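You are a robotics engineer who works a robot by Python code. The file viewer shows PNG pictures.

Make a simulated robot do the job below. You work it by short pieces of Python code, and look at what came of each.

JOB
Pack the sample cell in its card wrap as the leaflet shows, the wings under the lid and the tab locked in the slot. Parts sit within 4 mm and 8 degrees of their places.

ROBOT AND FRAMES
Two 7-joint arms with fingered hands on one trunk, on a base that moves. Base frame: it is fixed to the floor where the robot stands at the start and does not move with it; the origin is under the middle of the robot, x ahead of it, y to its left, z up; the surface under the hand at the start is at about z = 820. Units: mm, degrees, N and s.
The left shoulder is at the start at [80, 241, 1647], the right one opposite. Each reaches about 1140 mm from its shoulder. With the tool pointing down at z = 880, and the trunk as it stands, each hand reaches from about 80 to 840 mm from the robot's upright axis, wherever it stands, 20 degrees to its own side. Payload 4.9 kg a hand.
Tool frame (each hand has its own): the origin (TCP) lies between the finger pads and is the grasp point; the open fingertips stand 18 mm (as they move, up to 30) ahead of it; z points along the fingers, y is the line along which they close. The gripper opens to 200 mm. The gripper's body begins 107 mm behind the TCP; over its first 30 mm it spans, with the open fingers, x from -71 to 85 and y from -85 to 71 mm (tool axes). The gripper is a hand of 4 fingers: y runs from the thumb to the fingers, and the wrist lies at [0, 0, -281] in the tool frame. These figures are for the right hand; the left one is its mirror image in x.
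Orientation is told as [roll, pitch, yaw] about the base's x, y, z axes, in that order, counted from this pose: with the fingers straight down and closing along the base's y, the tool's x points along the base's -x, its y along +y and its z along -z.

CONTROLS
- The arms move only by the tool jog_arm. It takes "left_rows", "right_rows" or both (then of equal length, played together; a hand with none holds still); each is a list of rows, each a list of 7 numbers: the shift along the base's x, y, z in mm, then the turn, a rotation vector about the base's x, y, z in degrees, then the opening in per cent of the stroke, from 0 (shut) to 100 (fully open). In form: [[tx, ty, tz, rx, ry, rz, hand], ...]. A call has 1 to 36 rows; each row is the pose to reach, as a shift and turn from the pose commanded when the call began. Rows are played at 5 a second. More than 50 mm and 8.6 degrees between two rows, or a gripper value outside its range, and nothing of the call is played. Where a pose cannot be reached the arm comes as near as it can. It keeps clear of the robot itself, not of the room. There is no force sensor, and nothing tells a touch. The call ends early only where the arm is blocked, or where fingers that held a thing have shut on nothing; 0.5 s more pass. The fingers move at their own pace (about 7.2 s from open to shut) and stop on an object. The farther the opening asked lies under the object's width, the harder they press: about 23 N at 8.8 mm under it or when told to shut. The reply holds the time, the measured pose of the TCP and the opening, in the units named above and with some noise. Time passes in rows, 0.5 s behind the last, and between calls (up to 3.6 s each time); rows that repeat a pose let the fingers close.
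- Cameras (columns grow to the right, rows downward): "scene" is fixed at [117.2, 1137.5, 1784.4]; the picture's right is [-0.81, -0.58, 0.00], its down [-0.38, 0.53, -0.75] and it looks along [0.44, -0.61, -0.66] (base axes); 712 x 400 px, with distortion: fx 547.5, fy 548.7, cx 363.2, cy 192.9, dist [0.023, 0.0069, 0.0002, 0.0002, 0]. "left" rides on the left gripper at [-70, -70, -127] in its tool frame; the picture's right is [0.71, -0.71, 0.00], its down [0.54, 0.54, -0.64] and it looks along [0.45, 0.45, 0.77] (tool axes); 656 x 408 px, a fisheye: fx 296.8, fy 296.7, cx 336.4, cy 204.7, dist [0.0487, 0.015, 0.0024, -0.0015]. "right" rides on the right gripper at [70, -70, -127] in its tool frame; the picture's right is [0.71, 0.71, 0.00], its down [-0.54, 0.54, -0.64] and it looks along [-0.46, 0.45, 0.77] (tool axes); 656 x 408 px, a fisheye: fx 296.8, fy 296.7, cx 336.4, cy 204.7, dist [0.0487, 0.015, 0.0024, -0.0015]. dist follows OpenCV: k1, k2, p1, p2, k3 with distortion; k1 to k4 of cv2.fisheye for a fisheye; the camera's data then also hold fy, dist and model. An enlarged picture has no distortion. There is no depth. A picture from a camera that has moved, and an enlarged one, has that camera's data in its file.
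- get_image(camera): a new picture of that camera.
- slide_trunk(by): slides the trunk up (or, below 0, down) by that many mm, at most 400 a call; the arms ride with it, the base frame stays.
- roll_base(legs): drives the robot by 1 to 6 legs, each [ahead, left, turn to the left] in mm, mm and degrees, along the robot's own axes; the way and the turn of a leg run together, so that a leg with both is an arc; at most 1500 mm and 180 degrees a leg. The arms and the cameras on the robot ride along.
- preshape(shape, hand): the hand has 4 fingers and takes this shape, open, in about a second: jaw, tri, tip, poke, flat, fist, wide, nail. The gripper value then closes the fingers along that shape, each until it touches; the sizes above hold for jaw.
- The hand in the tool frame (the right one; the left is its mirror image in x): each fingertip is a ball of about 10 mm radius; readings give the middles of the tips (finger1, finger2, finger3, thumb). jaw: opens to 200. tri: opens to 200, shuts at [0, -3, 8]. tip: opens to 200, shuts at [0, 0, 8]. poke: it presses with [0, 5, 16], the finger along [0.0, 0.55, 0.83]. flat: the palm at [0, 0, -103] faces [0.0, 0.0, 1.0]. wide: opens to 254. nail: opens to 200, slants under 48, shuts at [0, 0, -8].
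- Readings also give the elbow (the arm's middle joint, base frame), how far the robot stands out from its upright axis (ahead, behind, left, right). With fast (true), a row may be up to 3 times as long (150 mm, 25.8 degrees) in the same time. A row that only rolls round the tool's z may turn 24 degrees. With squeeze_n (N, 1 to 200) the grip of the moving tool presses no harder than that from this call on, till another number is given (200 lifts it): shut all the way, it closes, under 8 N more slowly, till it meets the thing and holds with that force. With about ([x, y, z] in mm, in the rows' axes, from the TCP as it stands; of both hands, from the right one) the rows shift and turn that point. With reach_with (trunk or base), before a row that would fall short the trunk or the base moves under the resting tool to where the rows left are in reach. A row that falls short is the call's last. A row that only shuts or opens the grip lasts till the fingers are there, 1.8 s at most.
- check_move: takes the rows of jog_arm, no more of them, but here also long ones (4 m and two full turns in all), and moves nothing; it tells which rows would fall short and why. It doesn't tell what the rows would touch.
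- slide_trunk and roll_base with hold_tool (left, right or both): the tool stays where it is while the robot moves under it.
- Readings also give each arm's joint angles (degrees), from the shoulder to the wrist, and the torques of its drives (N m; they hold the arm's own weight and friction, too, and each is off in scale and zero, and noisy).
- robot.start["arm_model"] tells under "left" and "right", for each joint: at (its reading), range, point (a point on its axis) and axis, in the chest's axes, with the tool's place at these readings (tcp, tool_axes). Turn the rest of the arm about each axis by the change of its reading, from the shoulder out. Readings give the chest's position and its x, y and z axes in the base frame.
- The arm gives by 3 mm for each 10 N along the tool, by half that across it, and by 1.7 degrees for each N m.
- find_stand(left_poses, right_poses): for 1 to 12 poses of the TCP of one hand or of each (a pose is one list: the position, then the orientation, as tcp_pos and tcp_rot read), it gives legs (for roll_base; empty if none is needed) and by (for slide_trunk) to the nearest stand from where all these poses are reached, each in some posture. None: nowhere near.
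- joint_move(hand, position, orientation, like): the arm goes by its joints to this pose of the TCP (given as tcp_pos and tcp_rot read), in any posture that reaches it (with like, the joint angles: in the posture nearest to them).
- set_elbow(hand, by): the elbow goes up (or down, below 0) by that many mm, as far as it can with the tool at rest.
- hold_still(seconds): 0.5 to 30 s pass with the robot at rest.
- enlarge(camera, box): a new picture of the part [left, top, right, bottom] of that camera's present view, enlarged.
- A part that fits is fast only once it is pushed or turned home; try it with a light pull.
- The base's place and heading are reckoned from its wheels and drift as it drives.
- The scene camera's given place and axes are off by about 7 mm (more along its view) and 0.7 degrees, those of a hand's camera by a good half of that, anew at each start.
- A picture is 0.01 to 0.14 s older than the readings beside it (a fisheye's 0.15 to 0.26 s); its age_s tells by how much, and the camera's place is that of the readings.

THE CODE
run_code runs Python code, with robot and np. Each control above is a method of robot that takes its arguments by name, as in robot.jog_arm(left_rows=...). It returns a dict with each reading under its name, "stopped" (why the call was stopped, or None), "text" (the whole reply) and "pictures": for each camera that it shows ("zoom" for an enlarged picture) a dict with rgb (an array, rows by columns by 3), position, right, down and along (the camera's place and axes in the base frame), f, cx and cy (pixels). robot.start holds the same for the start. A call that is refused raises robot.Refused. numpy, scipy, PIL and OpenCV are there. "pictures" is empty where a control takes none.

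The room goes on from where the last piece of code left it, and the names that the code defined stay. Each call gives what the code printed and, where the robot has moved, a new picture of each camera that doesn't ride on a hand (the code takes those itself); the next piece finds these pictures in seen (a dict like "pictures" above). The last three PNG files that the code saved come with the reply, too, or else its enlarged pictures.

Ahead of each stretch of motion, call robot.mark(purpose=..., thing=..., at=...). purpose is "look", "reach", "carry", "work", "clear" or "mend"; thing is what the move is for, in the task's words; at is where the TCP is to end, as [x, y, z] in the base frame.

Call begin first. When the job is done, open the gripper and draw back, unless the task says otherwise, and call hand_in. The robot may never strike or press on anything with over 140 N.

Request:
begin()

```text
The code runs in /workdir/runs/start0.
clock: 0.0
left_tcp_pos: [609.2, 357.1, 1074.9]
left_tcp_rot: [0.0, 0.1, 0.0]
left_width: 199.9
left_shape: jaw
left_fingertips: [[-110.2, -0.1, 8.3], [-0.2, 110.2, 7.5], [109.5, 0.1, 8.1], [0.4, -110.6, 7.8]]
left_joint angles: [10.0, 13.6, 3.0, 101.2, -0.7, -114.6, 76.8]
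left_joint torques: [0.57, 19.9, 0.38, 13.04, 0.11, -0.07, -0.11]
left_elbow: [225.8, 270.4, 1222.0]
right_tcp_pos: [665.5, -131.1, 1038.8]
right_tcp_rot: [0.0, 0.2, 0.1]
right_width: 199.9
right_shape: jaw
right_fingertips: [[109.3, 0.1, 8.2], [0.6, 108.8, 7.6], [-108.9, 0.7, 8.0], [-0.9, -109.7, 7.9]]
right_joint angles: [11.4, 20.9, -29.3, 88.7, 10.4, -106.7, -70.7]
right_joint torques: [2.14, 23.14, 2.54, 12.92, -0.32, -0.27, -0.06]
right_elbow: [275.4, -260.2, 1240.7]
trunk travel left (down, up): [-664.0, 176.0]
robot x, y, heading: [1.0, 2.2, 0.1]
stands out: [785.0, 300.0, 479.0, 332.0]
chest position: [7.6, 0.6, 1647.2]
chest axes: [[1.0, 0.0, -0.004], [0.0, 1.0, -0.0005], [0.004, 0.0005, 1.0]]
at 0 s; pictures: scene
```

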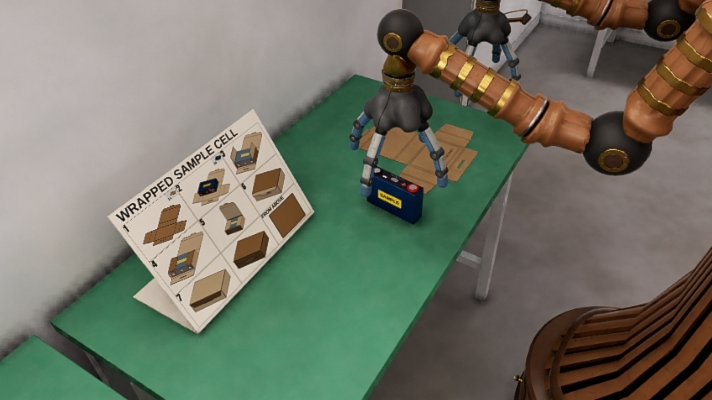

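```python
from PIL import Image
import cv2, json
def save(p,name,scale=1):
    im=Image.fromarray(np.asarray(p['rgb']).astype(np.uint8))
    if scale!=1: im=im.resize((int(im.width*scale),int(im.height*scale)),Image.LANCZOS)
    im.save(name)
r=robot.enlarge(camera='scene',box=[100,100,320,340])
z=r['pictures']['zoom'];print({k:(v if k!='rgb' else v.shape) for k,v in z.items()})
save(z,'leaf.png')
L=robot.get_image(camera='left')['pictures']['left'];R=robot.get_image(camera='right')['pictures']['right']
save(L,'L.png',1.6);save(R,'R.png',1.6)
print({k:(v if k!='rgb' else v.shape) for k,v in L.items()})
print(robot.start.keys()); print(robot.start['arm_model'])
```

```text
{'position': array([ 117.2, 1137.5, 1784.4]), 'right': array([-0.8123, -0.5832,  0.    ]), 'down': array([-0.3838,  0.5346, -0.7529]), 'along': array([ 0.4391, -0.6116, -0.6581]), 'f': 910.4, 'cx': 609.4, 'cy': 154.0, 'age_s': 0.093, 'rgb': (398, 712, 3)}
{'position': array([ 678.9,  288.3, 1199.8]), 'right': array([-0.7074, -0.7068, -0.0009]), 'down': array([-0.5412,  0.5408,  0.6439]), 'along': array([-0.4547,  0.456 , -0.7651]), 'f': 296.8, 'cx': 336.4, 'cy': 204.7, 'fy': 296.7, 'dist': array([ 0.0487,  0.015 ,  0.0024, -0.0015]), 'model': 'fisheye', 'age_s': 0.169, 'rgb': (408, 656, 3)}
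dict_keys(['stopped', 'text', 'clock', 'left_tcp_pos', 'left_tcp_rot', 'left_width', 'left_shape', 'left_fingertips', 'left_joint angles', 'left_joint torques', 'left_elbow', 'right_tcp_pos', 'right_tcp_rot', 'right_width', 'right_shape', 'right_fingertips', 'right_joint angles', 'right_joint torques', 'right_elbow', 'trunk travel left (down, up)', 'robot x, y, heading', 'stands out', 'chest position', 'chest axes', 'pictures', 'arm_model'])
{'left': {'at': [10.04, 13.63, 2.96, 101.16, -0.72, -114.62, 76.77], 'range': [[-107.0, 107.0], [-66.0, 124.0], [-147.0, 147.0], [2.0, 147.0], [-164.0, 164.0], [-115.0, 115.0], [-172.0, 172.0]], 'point': [[73.0, 240.1, 110.9], [73.5, 240.1, 0.6], [105.1, 245.7, -129.7], [218.1, 267.8, -423.7], [351.8, 298.7, -405.4], [599.4, 357.1, -286.7], [599.9, 357.1, -356.7]], 'axis': [[-0.004, -0.0005, 1.0], [0.1744, -0.9847, 0.0002], [-0.236, -0.0416, 0.9709], [0.2236, -0.9746, 0.0126], [-0.8821, -0.2078, -0.4227], [0.2288, -0.9735, 0.0011], [-0.0069, -0.0005, 1.0]], 'slides': [False, False, False, False, False, False, False], 'tcp': [601.4, 357.2, -567.4], 'tool_axes': [[-1.0, 0.0001, -0.0069], [0.0001, 1.0, 0.0005], [0.0069, 0.0005, -1.0]]}, 'right': {'at': [11.4, 20.86, -29.28, 88.7, 10.41, -106.66, -70.7], 'range': [[-107.0, 107.0], [-66.0, 124.0], [-147.0, 147.0], [2.0, 147.0], [-164.0, 164.0], [-115.0, 115.0], [-172.0, 172.0]], 'point': [[73.0, -241.8, 110.6], [73.5, -241.8, 0.3], [120.8, -251.1, -124.9], [268.2, -259.8, -404.0], [401.2, -221.2, -404.2], [654.4, -132.3, -322.0], [654.9, -132.3, -392.0]], 'axis': [[0.004, 0.0005, -1.0], [-0.1976, -0.9803, -0.0013], [0.3527, -0.0699, -0.9331], [0.275, -0.9454, 0.1747], [0.9022, 0.3166, 0.2929], [0.3305, -0.9438, 0.002], [0.0068, 0.0003, -1.0]], 'slides': [False, False, False, False, False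, False, False], 'tcp': [656.3, -132.3, -602.7], 'tool_axes': [[-1.0, -0.0001, -0.0068], [-0.0001, 1.0, 0.0003], [0.0068, 0.0003, -1.0]]}}
at 0 s; pictures: leaf.png, L.png, R.png
```

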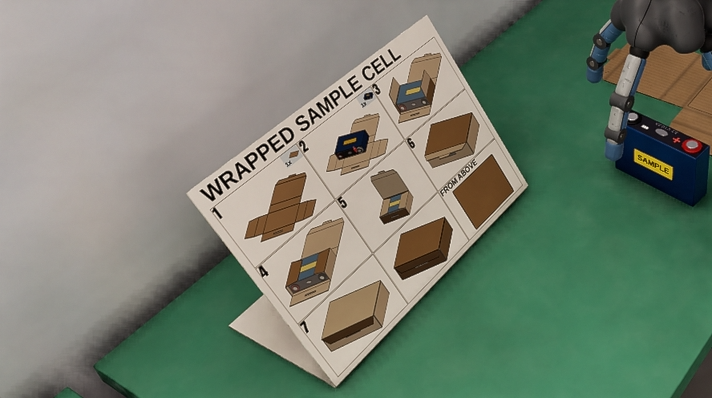

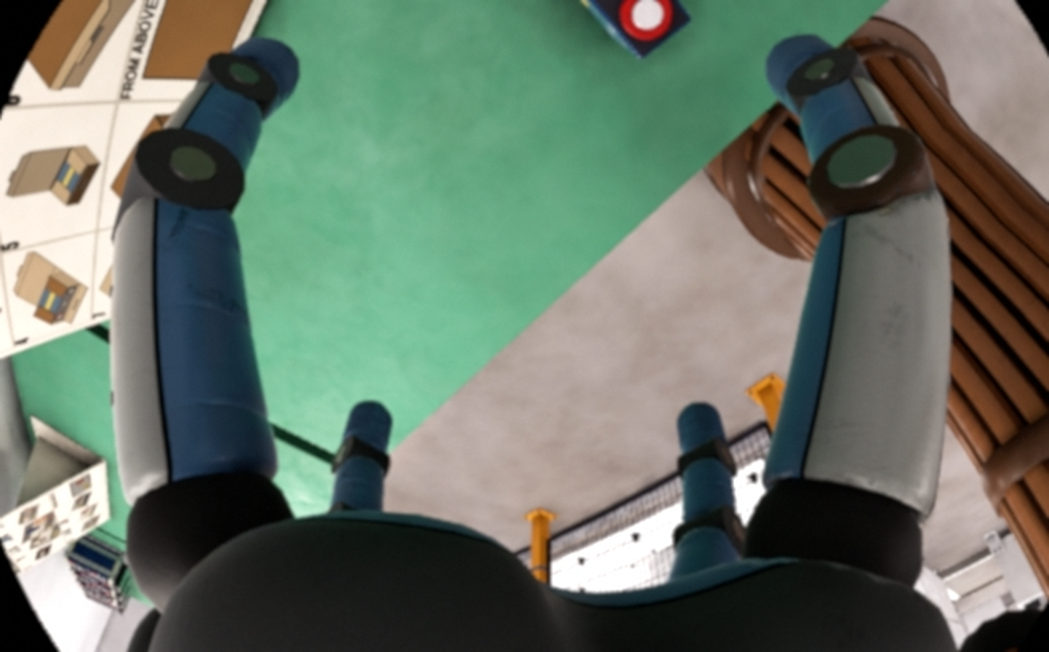

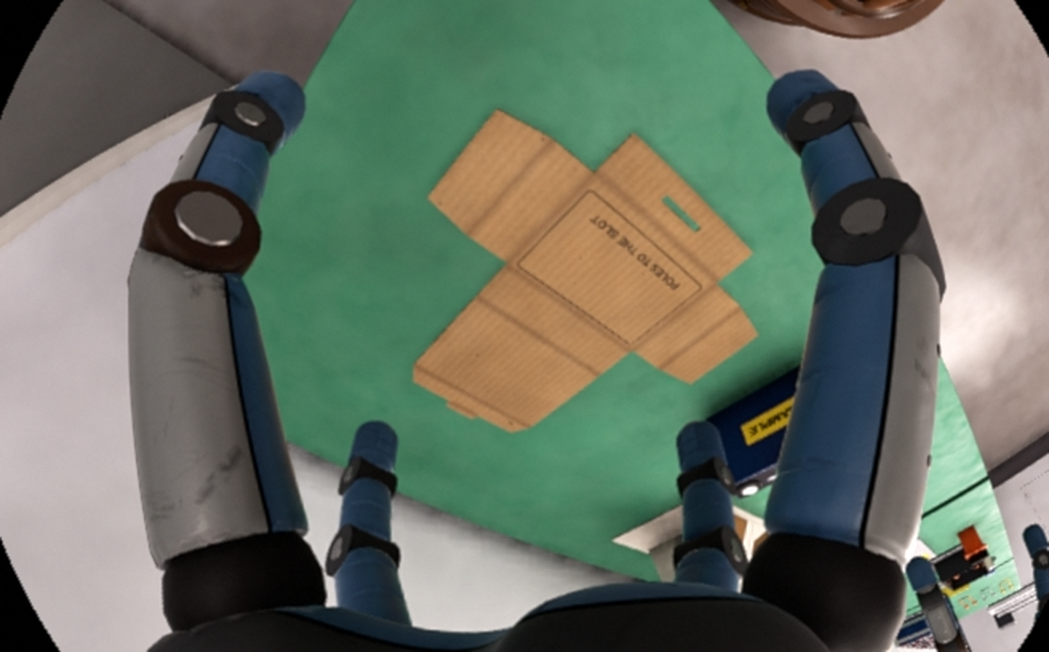

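```python
def zoom(cam,box,name=None,scale=1):
    z=robot.enlarge(camera=cam,box=box)['pictures']['zoom']
    if name: save(z,name,scale)
    return z
z1=zoom('scene',[130,160,250,250],'a.png',1.8)
z2=zoom('scene',[185,115,305,200],'b.png',1.8)
z3=zoom('scene',[150,195,270,290],'c.png',1.8)
print(z1['f'],z1['rgb'].shape)
```

```text
2426.0 (398, 712, 3)
at 0 s; pictures: a.png, b.png, c.png
```

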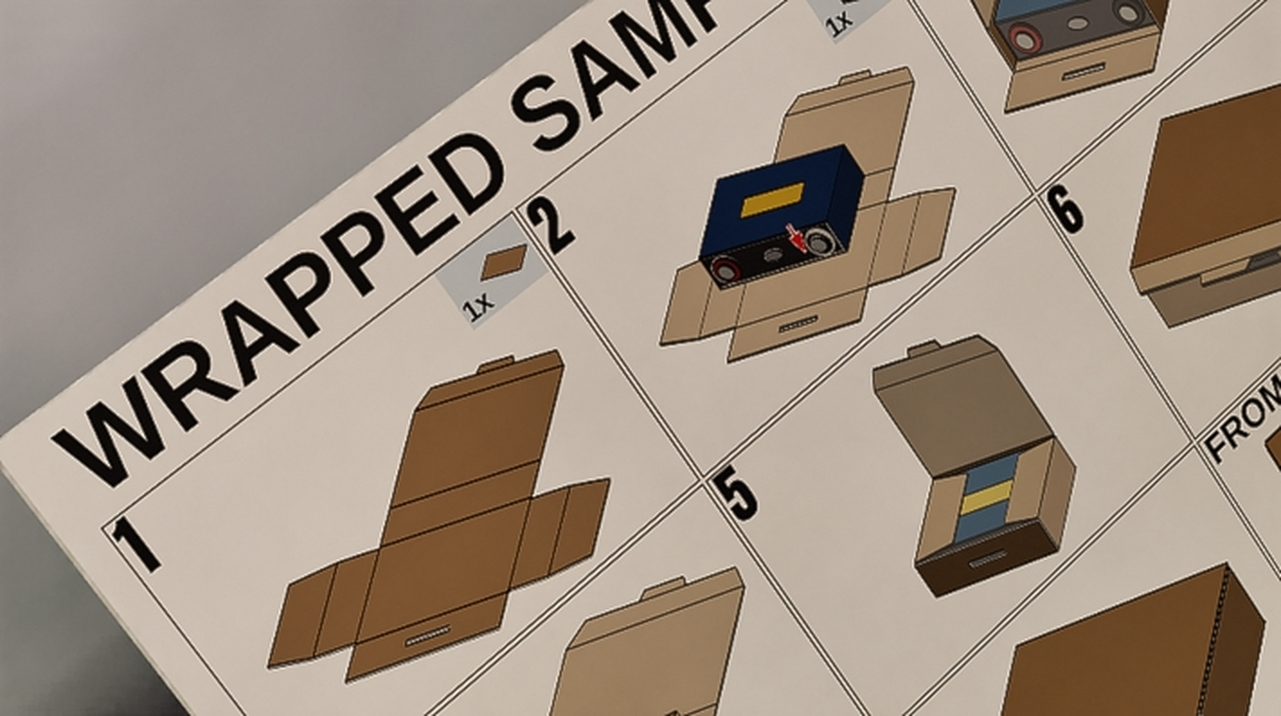

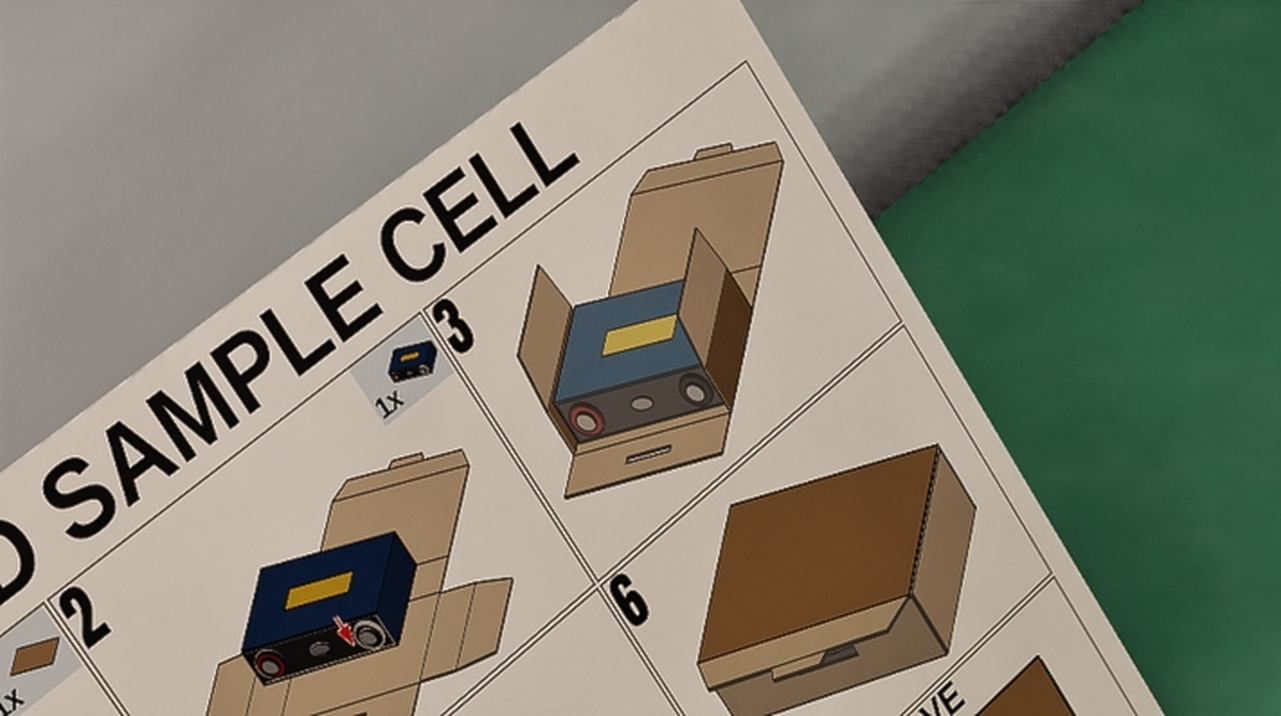

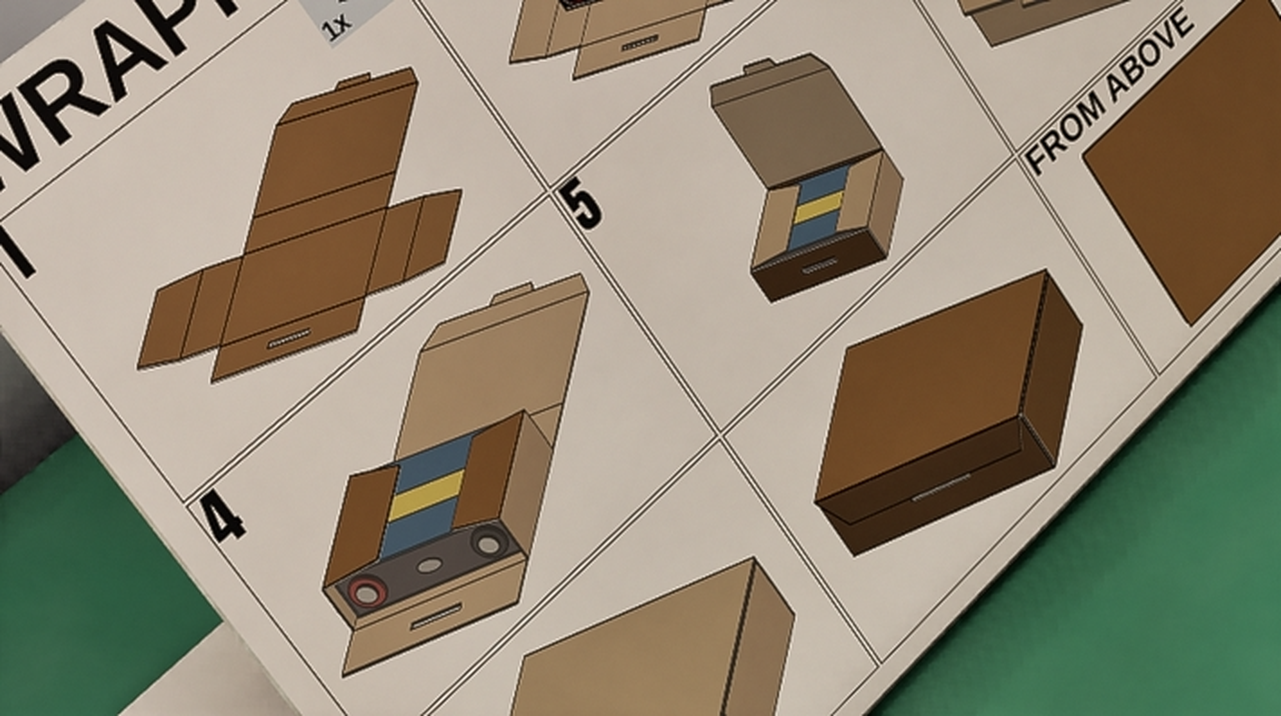

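```python
z1=zoom('scene',[230,160,310,210],'a.png',1.8)
z2=zoom('scene',[175,225,285,320],'b.png',1.8)
zc=zoom('scene',[350,110,490,230],'c.png',1.8)
```

```text
at 0 s; pictures: a.png, b.png, c.png
```

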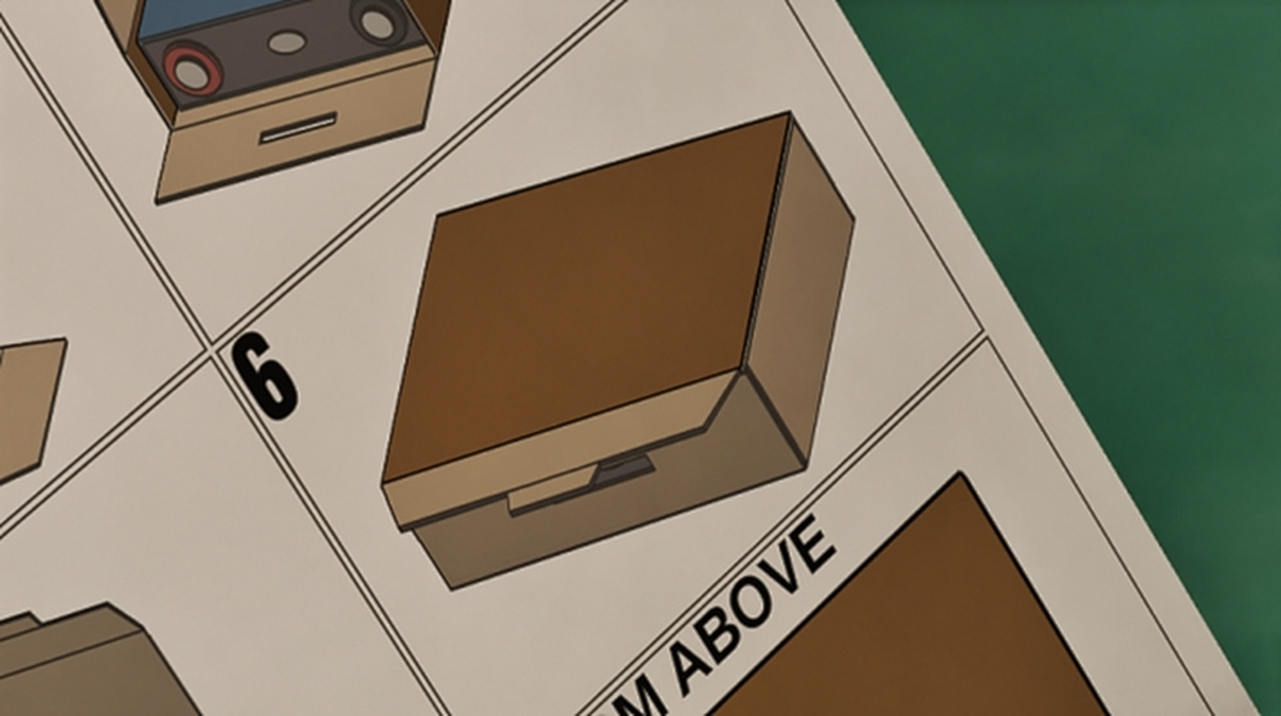

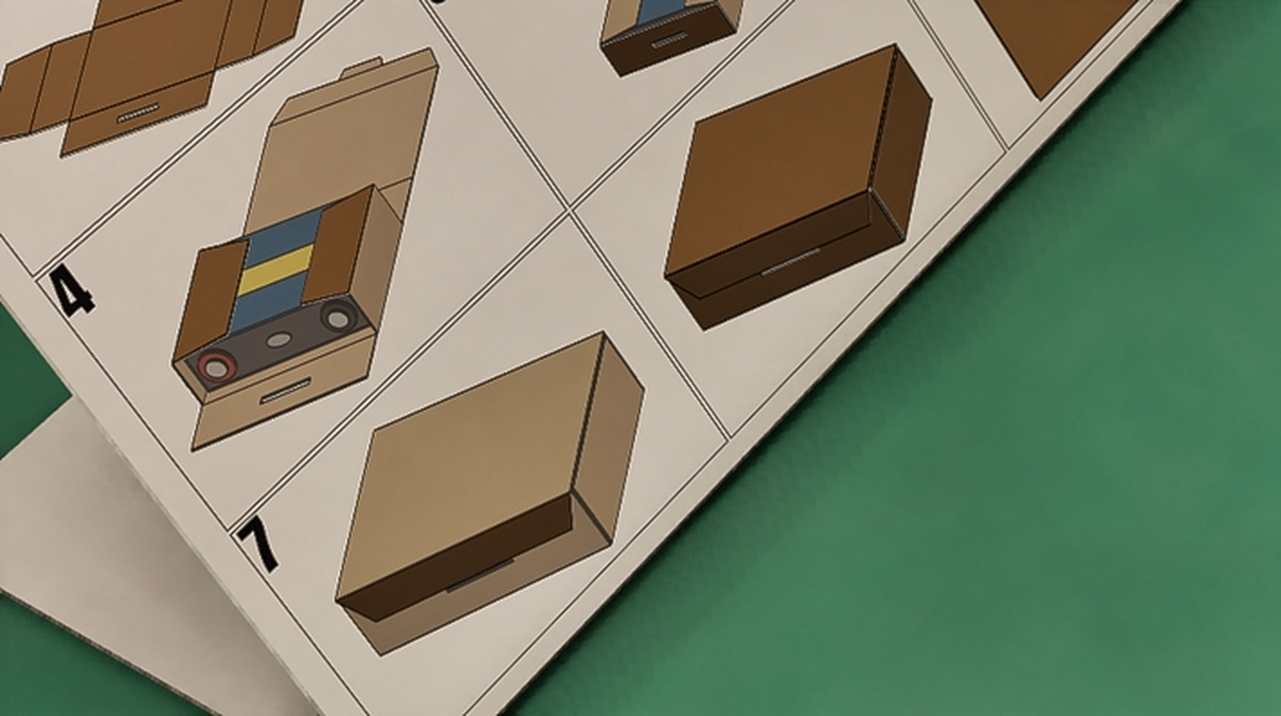

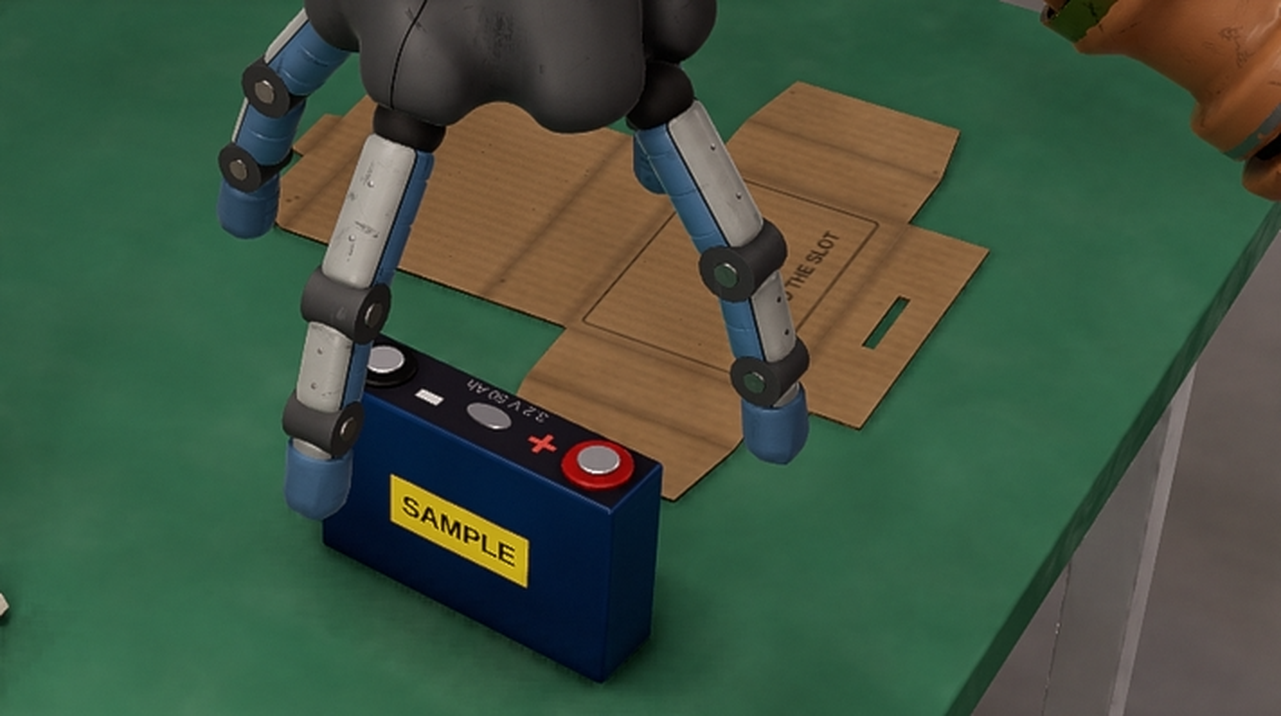

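```python
from scipy.spatial.transform import Rotation as Rot
def cam_R(p): return np.array([p['right'],p['down'],p['along']],float)
def ray(p,uv):
    uv=np.atleast_2d(np.array(uv,float))
    fx=p['f'];fy=p.get('fy',fx)
    K=np.array([[fx,0,p['cx']],[0,fy,p['cy']],[0,0,1.]])
    if p.get('model')=='fisheye':
        n=cv2.fisheye.undistortPoints(uv.reshape(-1,1,2),K,np.array(p['dist'],float)).reshape(-1,2)
    elif p.get('dist') is not None:
        n=cv2.undistortPoints(uv.reshape(-1,1,2),K,np.array(p['dist'],float)).reshape(-1,2)
    else:
        n=(uv-[p['cx'],p['cy']])/[fx,fy]
    d=np.c_[n,np.ones(len(n))]@cam_R(p)
    return d/np.linalg.norm(d,axis=1)[:,None]
def onz(p,uv,z):
    d=ray(p,uv);o=np.array(p['position'],float)
    return o+d*((z-o[2])/d[:,2])[:,None]
def proj(p,P):
    P=np.atleast_2d(np.array(P,float))
    c=(P-np.array(p['position']))@cam_R(p).T
    fx=p['f'];fy=p.get('fy',fx)
    if p.get('model')=='fisheye':
        r=np.hypot(c[:,0],c[:,1]);th=np.arctan2(r,c[:,2]);k=p['dist']
        td=th*(1+k[0]*th**2+k[1]*th**4+k[2]*th**6+k[3]*th**8)
        n=c[:,:2]*(td/np.maximum(r,1e-9))[:,None]
    else:
        n=c[:,:2]/c[:,2:3]
        if p.get('dist') is not None:
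            k1,k2,p1,p2,k3=p['dist'];x,y=n.T;r2=x*x+y*y;f=1+k1*r2+k2*r2**2+k3*r2**3
            n=np.c_[x*f+2*p1*x*y+p2*(r2+2*x*x),y*f+p1*(r2+2*y*y)+2*p2*x*y]
    return n*[fx,fy]+[p['cx'],p['cy']]
def ortho(p,x0,x1,y0,y1,z,s=3):
    # picture: up = +x, right = -y
    xs=np.arange(x1,x0,-1/s);ys=np.arange(y1,y0,-1/s)
    Y,X=np.meshgrid(ys,xs)
    uv=proj(p,np.c_[X.ravel(),Y.ravel(),np.full(X.size,z)]).astype(np.float32)
    return cv2.remap(np.asarray(p['rgb']).astype(np.uint8),uv[:,0].reshape(X.shape),uv[:,1].reshape(X.shape),cv2.INTER_CUBIC)
def tri(obs):
    A=np.zeros((3,3));b=np.zeros(3)
    for p,uv in obs:
        d=ray(p,uv)[0];M=np.eye(3)-np.outer(d,d);A+=M;b+=M@np.array(p['position'])
    X=np.linalg.solve(A,b)
    return X,[np.linalg.norm(np.cross(X-np.array(p['position']),ray(p,uv)[0])) for p,uv in obs]
zr=zoom('right',[250,60,485,280],'a.png',2)
print({k:(v if k!='rgb' else v.shape) for k,v in zr.items()})
zr2=zoom('right',[250,190,370,280],'b.png',2)
zr3=zoom('right',[370,80,480,200],'c.png',2)
R0=R;L0=L
```

```text
{'position': array([ 594.5, -201.8, 1166.1]), 'right': array([-0.7083,  0.706 ,  0.0011]), 'down': array([0.5418, 0.5426, 0.6419]), 'along': array([ 0.4525,  0.4552, -0.7667]), 'f': 728.0, 'cx': 233.1, 'cy': 432.3, 'age_s': 0.211, 'rgb': (656, 656, 3)}
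at 0 s; pictures: a.png, b.png, c.png
```

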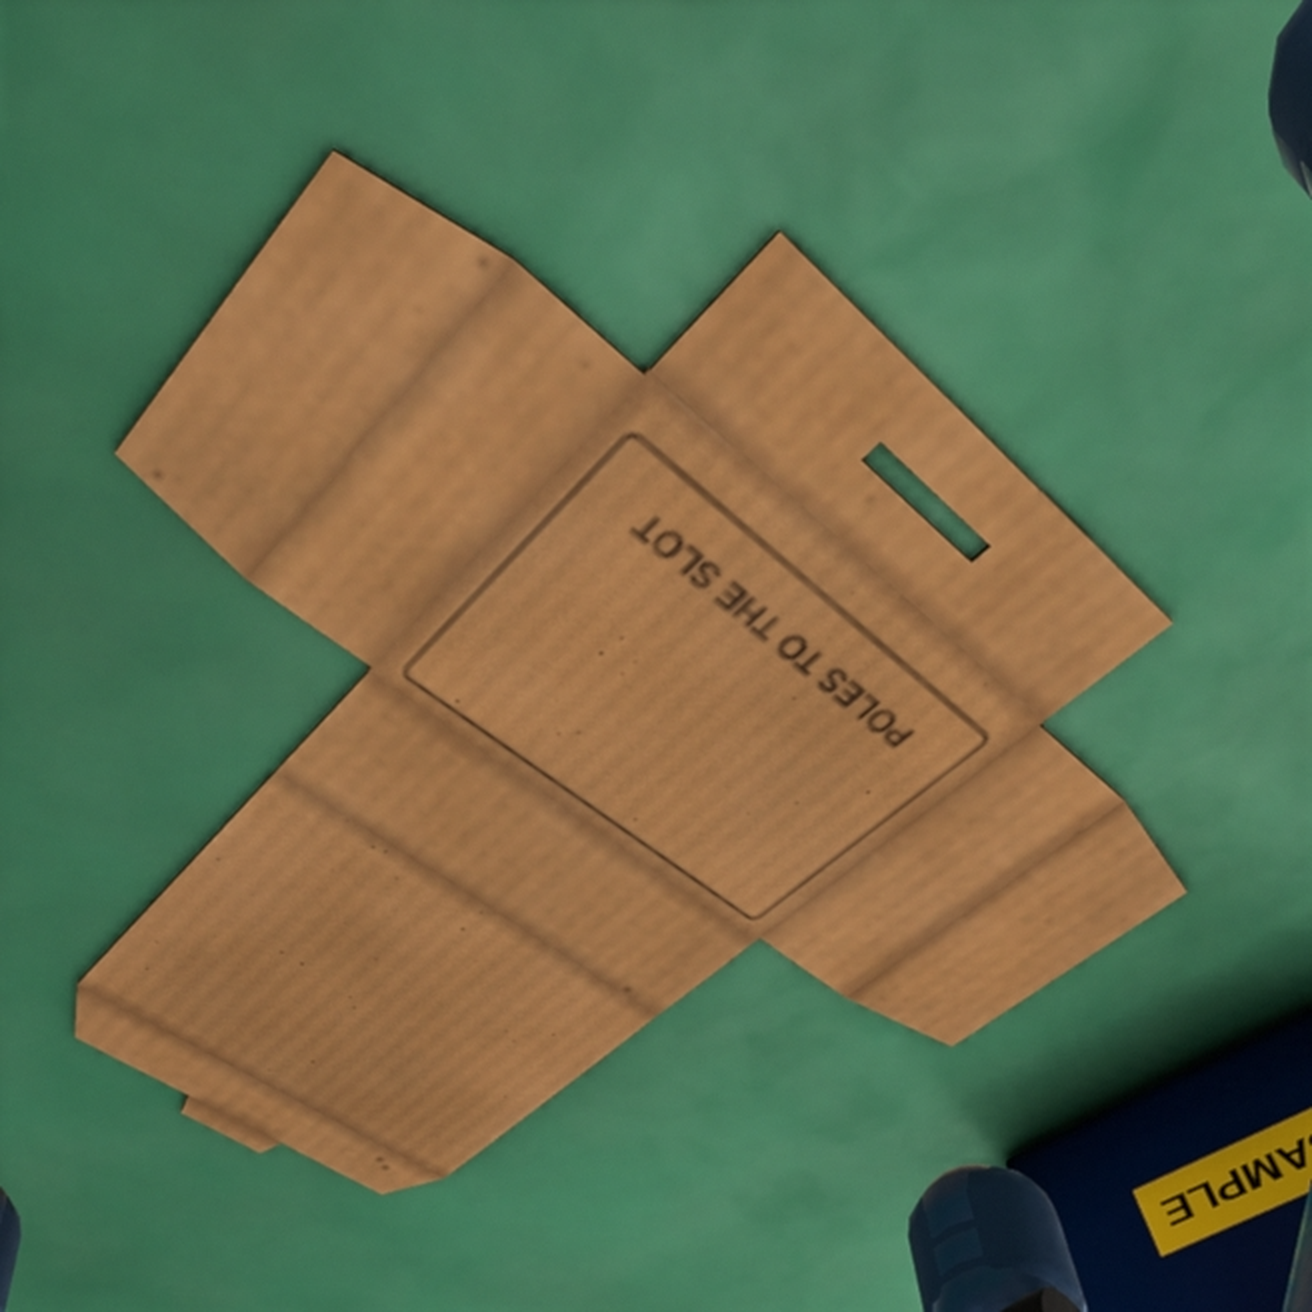

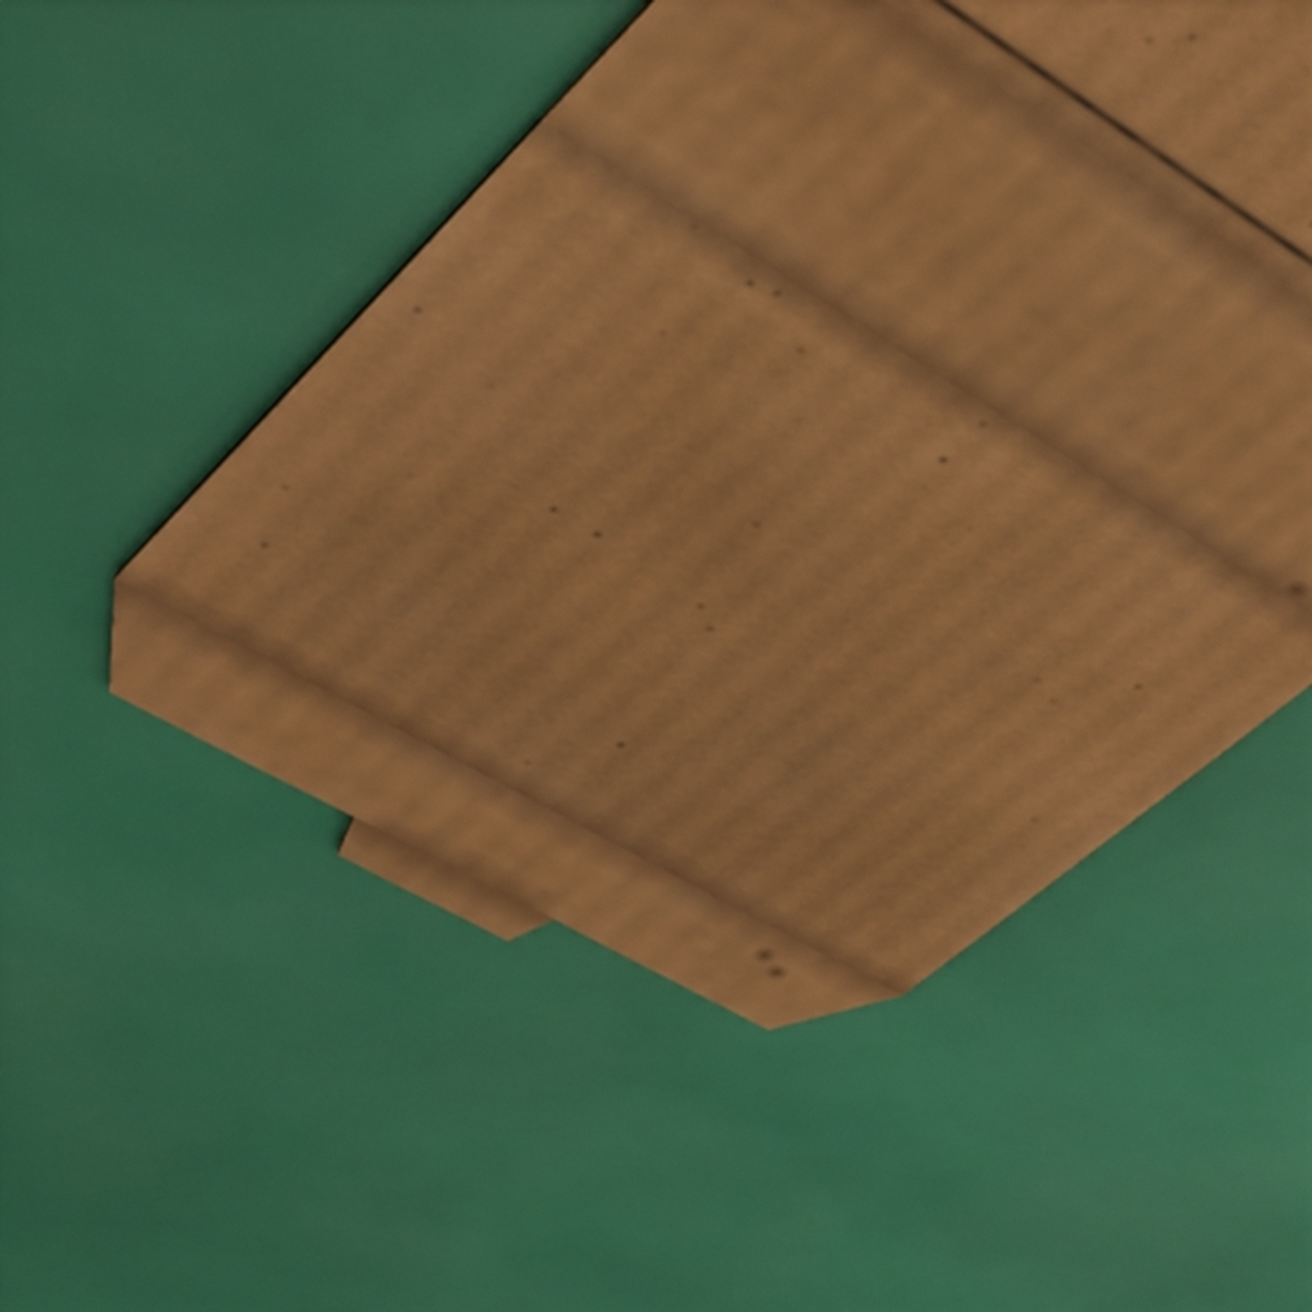

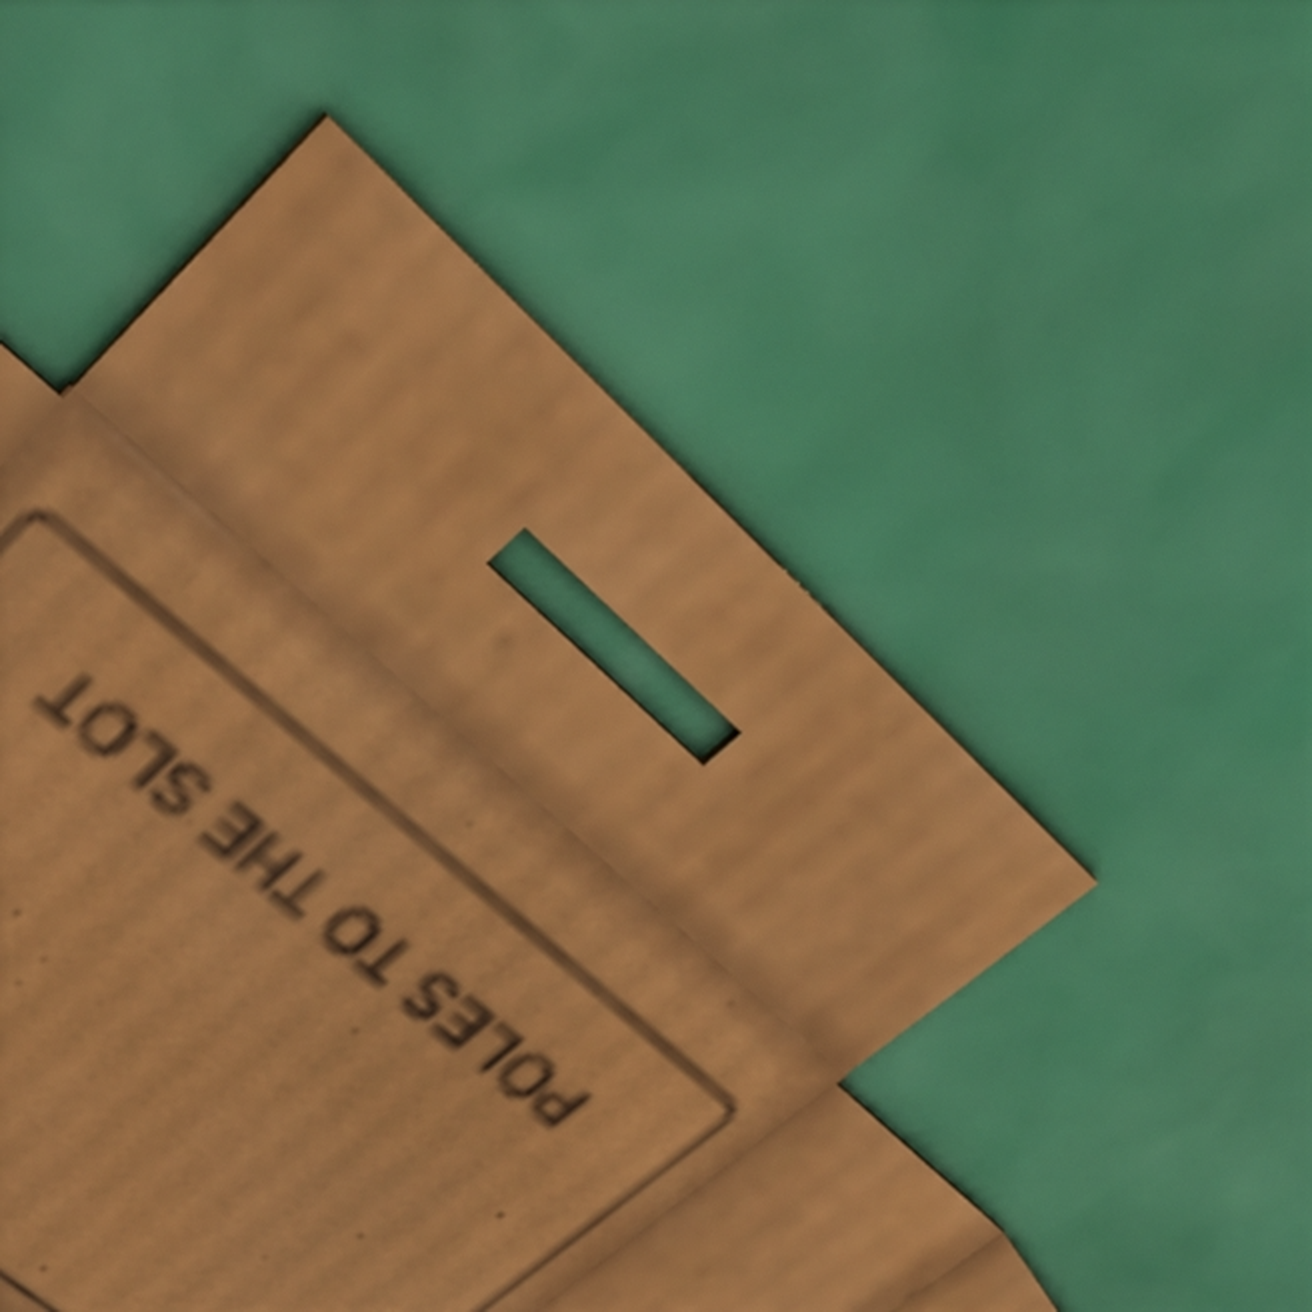

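```python
np.set_printoptions(precision=1,suppress=True,linewidth=150)
def px(u,v,s): return [(u+.5)/s-.5,(v+.5)/s-.5]
pr={'Rw_f':(334,150),'Rw_b':(116,453),'Rc_f':(515,258),'Rc_b':(248,578),'bRf':(645,373),'bRb':(371,667),'fR':(780,232),'fL':(1172,623),'bLf':(1041,725),'bLb':(760,939),
'Lc_f':(1125,800),'Lc_b':(850,998),'Lw_f':(1186,891),'Lw_b':(952,1046),'lidR':(78,984),'lidL':(448,1176),'lipR':(75,1036),'lipL':(384,1194),'tabR0':(187,1096),'tabR':(181,1112),'tabL':(260,1153),'tabL0':(281,1143),
's1':(881,442),'s2':(862,460),'s3':(973,562),'s4':(991,546),'oRf':(632,431),'oLf':(991,739),'oLb':(753,920),'oRb':(402,672),'bkR':(279,767),'bkL':(662,1012)}
ps={'Rw_f':(960,129),'Rw_b':(797,81),'bRf':(910,224),'fR':(990,250),'fL':(860,428),'Lw_f':(677,499),'bLb':(565,326),'lidL':(303,240),'s1':(911,298),'s3':(862,346)}
for k in ps:
    print(k,*tri([(zr,px(*pr[k],2)),(zc,px(*ps[k],1.8))]))
P={k:onz(zr,px(*v,2),822)[0] for k,v in pr.items()}
C=(P['bRf']+P['bRb']+P['bLf']+P['bLb'])/4
ex=(P['lidR']+P['lidL']-P['fR']-P['fL']);ex/=np.linalg.norm(ex);ey=np.cross([0,0,1],ex)
print(C,np.degrees(np.arctan2(ex[1],ex[0])))
for k,v in P.items(): print(k,v,np.array([(v-C)@ex,(v-C)@ey]))
# cell
for k,v in {'b1':(323,543),'b2':(601,684),'b3':(651,634)}.items(): print(k,onz(zc,px(*v,1.8),820))
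for zt in (910,915,920,925):
  print(zt,[onz(zc,px(*v,1.8),zt)[0] for v in [(611,511),(662,465)]])
S0=robot.start['pictures']['scene'];print({k:(v if k!='rgb' else v.shape) for k,v in S0.items()})
print('table',onz(S0,[[357,74],[527,145],[372,398],[52,322],[158,399]],820))
print('leaflet',onz(S0,[[198,333],[314,212],[134,297]],820))
```

```text
Rw_f [ 657.9 -166.9  836. ] [np.float64(13.058373277716921), np.float64(13.05837327771702)]
Rw_b [ 744.  -158.1  838.2] [np.float64(11.612048095352467), np.float64(11.612048095352455)]
bRf [642.9 -84.3 832.8] [np.float64(13.571284995961976), np.float64(13.57128499596197)]
fR [601.8 -87.2 831.5] [np.float64(13.802925176708376), np.float64(13.80292517670842)]
fL [589.3  65.4 829.8] [np.float64(13.242913958009717), np.float64(13.242913958009888)]
Lw_f [631.8 154.  829.9] [np.float64(12.908386690372776), np.float64(12.908386690372689)]
bLb [735.8  77.4 831.8] [np.float64(11.233180091011642), np.float64(11.23318009101151)]
lidL [880.5  88.4 832.1] [np.float64(14.92337584791555), np.float64(14.923375847915349)]
s1 [614.4 -31.5 832.2] [np.float64(13.179378652387008), np.float64(13.179378652386943)]
s3 [616.6  12.4 830.9] [np.float64(13.074110156673596), np.float64(13.074110156673465)]
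[705.4   7.3 822. ] 5.192071168231467
Rw_f [ 674.3 -162.3  822. ] [ -46.3 -166.1]
Rw_b [ 764.9 -154.1  822. ] [  44.6 -166.1]
Rc_f [ 662.1 -117.8  822. ] [ -54.5 -120.7]
Rc_b [ 768.6 -108.5  822. ] [  52.4 -121.1]
bRf [658.4 -76.5 822. ] [-54.4 -79.2]
bRb [765.9 -66.8 822. ] [ 53.5 -79.3]
fR [615.7 -79.6 822. ] [-97.2 -78.5]
fL [602.1  76.9 822. ] [-96.6  78.6]
bLf [644.8  81.4 822. ] [-53.7  79.2]
bLb [752.7  91.2 822. ] [54.6 79.3]
Lc_f [641.3 122.9 822. ] [-53.4 120.9]
Lc_b [747.9 133.9 822. ] [ 53.7 122.2]
Lw_f [645.7 169.2 822. ] [-44.9 166.6]
Lw_b [736.7 178.1 822. ] [ 46.6 167.2]
lidR [924.8 -52.  822. ] [213.1 -79. ]
lidL [910.  105.3 822. ] [212.6  79.1]
lipR [946.1 -38.1 822. ] [235.5 -67.1]
lipL [934.9  95.8 822. ] [236.6  67.3]
tabR0 [943.4   8.1 822. ] [237.1 -20.8]
tabR [951.8  11.9 822. ] [245.8 -17.7]
tabL [949.5  46.8 822. ] [246.6  17.2]
tabL0 [939.6  48.5 822. ] [237.   19.8]
s1 [628.3 -21.8 822. ] [-79.5 -22. ]
s2 [634.4 -21.2 822. ] [-73.4 -22. ]
s3 [630.2  22.9 822. ] [-73.5  22.3]
s4 [624.4  22.2 822. ] [-79.4  22.2]
oRf [670.1 -67.6 822. ] [-41.9 -71.4]
oLf [657.5  75.5 822. ] [-41.5  72.3]
oLb [749.2  83.1 822. ] [50.4 71.5]
oRb [761.  -59.7 822. ] [ 49.3 -71.7]
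bkR [810.  -62.6 822. ] [ 97.8 -79.1]
bkL [796.6  94.7 822. ] [98.7 78.7]
b1 [[734.3 262.1 820. ]]
b2 [[588.3 266.1 820. ]]
b3 [[587.  227.7 820. ]]
910 [array([593.5, 260.3, 910. ]), array([591.5, 223.8, 910. ])]
915 [array([590.8, 265.3, 915. ]), array([588.8, 229. , 915. ])]
920 [array([588.1, 270.3, 920. ]), array([586.1, 234.2, 920. ])]
925 [array([585.3, 275.3, 925. ]), array([583.4, 239.4, 925. ])]
{'position': array([ 117.2, 1137.5, 1784.4]), 'right': array([-0.8, -0.6,  0. ]), 'down': array([-0.4,  0.5, -0.8]), 'along': array([ 0.4, -0.6, -0.7]), 'f': 547.5, 'cx': 363.2, 'cy': 192.9, 'fy': 548.7, 'dist': array([0., 0., 0., 0., 0.]), 'model': 'radial', 'age_s': 0.093, 'rgb': (400, 712, 3)}
table [[1152.3 -266.4  820. ]
 [ 491.7 -217.1  820. ]
 [ 408.2  704.1  820. ]
 [1051.1  954.   820. ]
 [ 731.8  937.1  820. ]]
leaflet [[782.  796.6 820. ]
 [820.1 375.6 820. ]
 [966.9 814.8 820. ]]
at 0 s; pictures: none, as the robot has not moved
```

```python
za=zoom('scene',[415,160,475,200],'a.png',1.8)
zb=zoom('scene',[340,120,400,205],'b.png',1.8)
zd=zoom('scene',[430,0,550,115],'c.png',1.8)
```

```text
at 0 s; pictures: a.png, b.png, c.png
```

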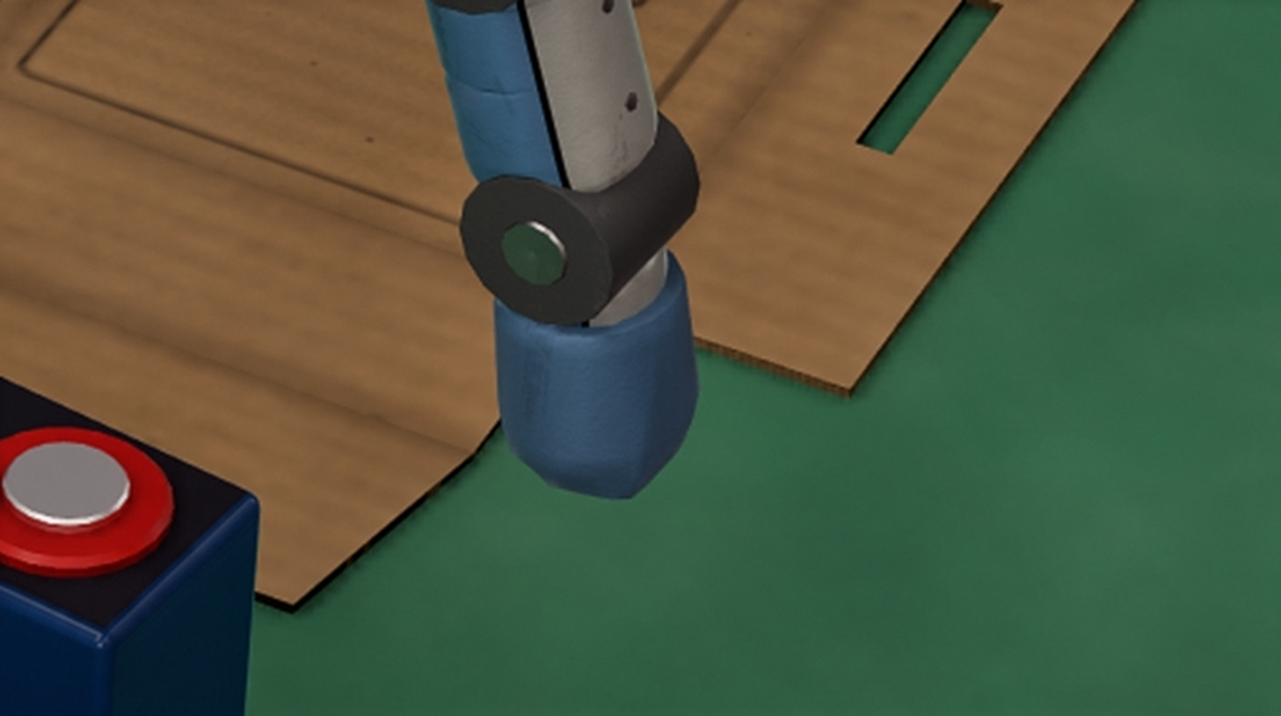

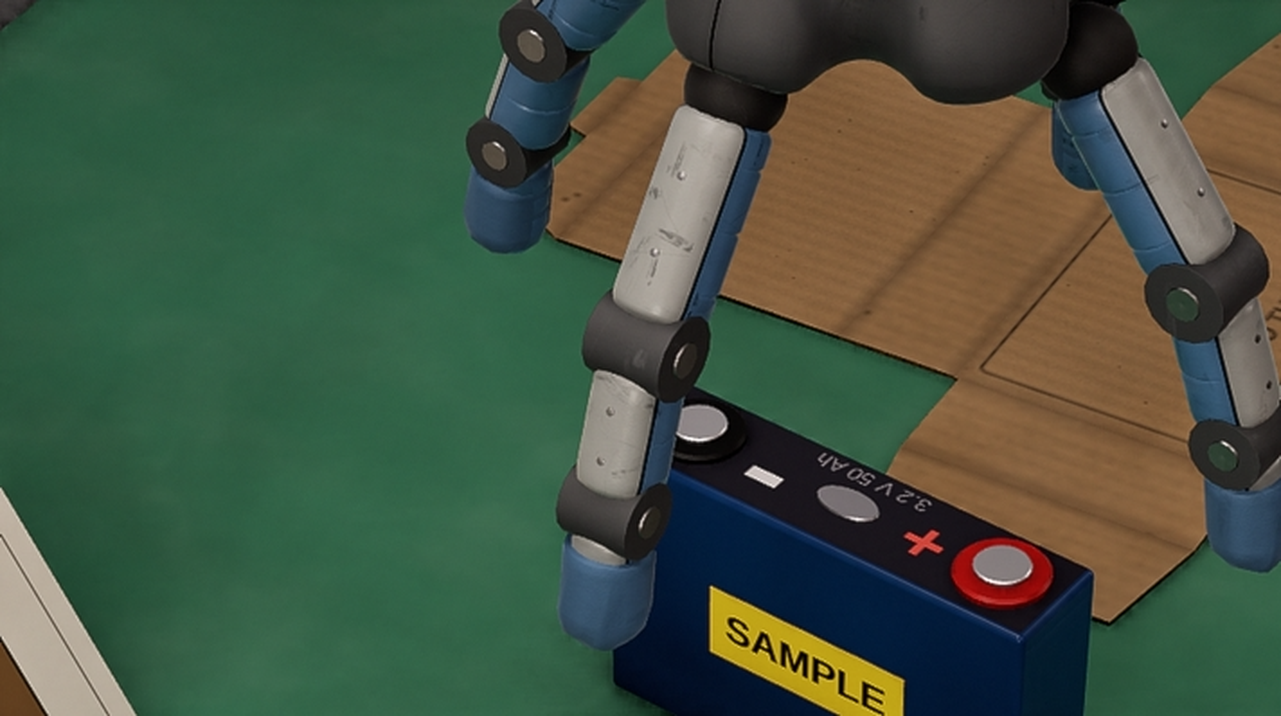

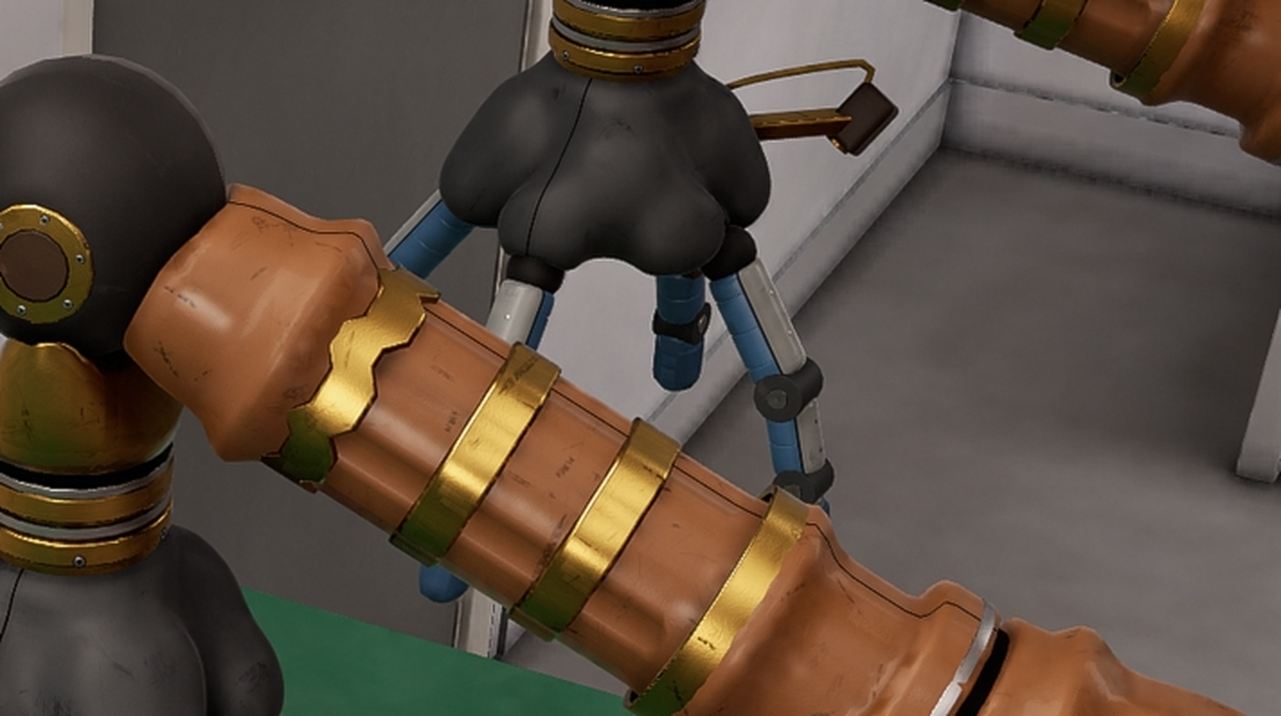

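```python
f1=zoom('right',[100,30,210,140]);f2=zoom('right',[465,30,575,140]);f3=zoom('right',[195,250,270,325]);f4=zoom('right',[400,250,475,325])
def mosaic(ps,name,cols=2):
    h=max(p['rgb'].shape[0] for p in ps);w=max(p['rgb'].shape[1] for p in ps)
    rows=(len(ps)+cols-1)//cols
    im=np.zeros((h*rows,w*cols,3),np.uint8)
    for i,p in enumerate(ps):
        a=np.asarray(p['rgb']);im[(i//cols)*h:(i//cols)*h+a.shape[0],(i%cols)*w:(i%cols)*w+a.shape[1]]=a
    Image.fromarray(im).save(name)
mosaic([f1,f2,f3,f4],'a.png')
g1=zoom('left',[100,10,210,120]);g2=zoom('left',[465,10,575,120]);g3=zoom('left',[195,240,270,315]);g4=zoom('left',[400,240,475,315])
mosaic([g1,g2,g3,g4],'b.png')
g5=zoom('left',[350,0,450,70],'c.png',1.5)
```

```text
at 0 s; pictures: a.png, b.png, c.png
```

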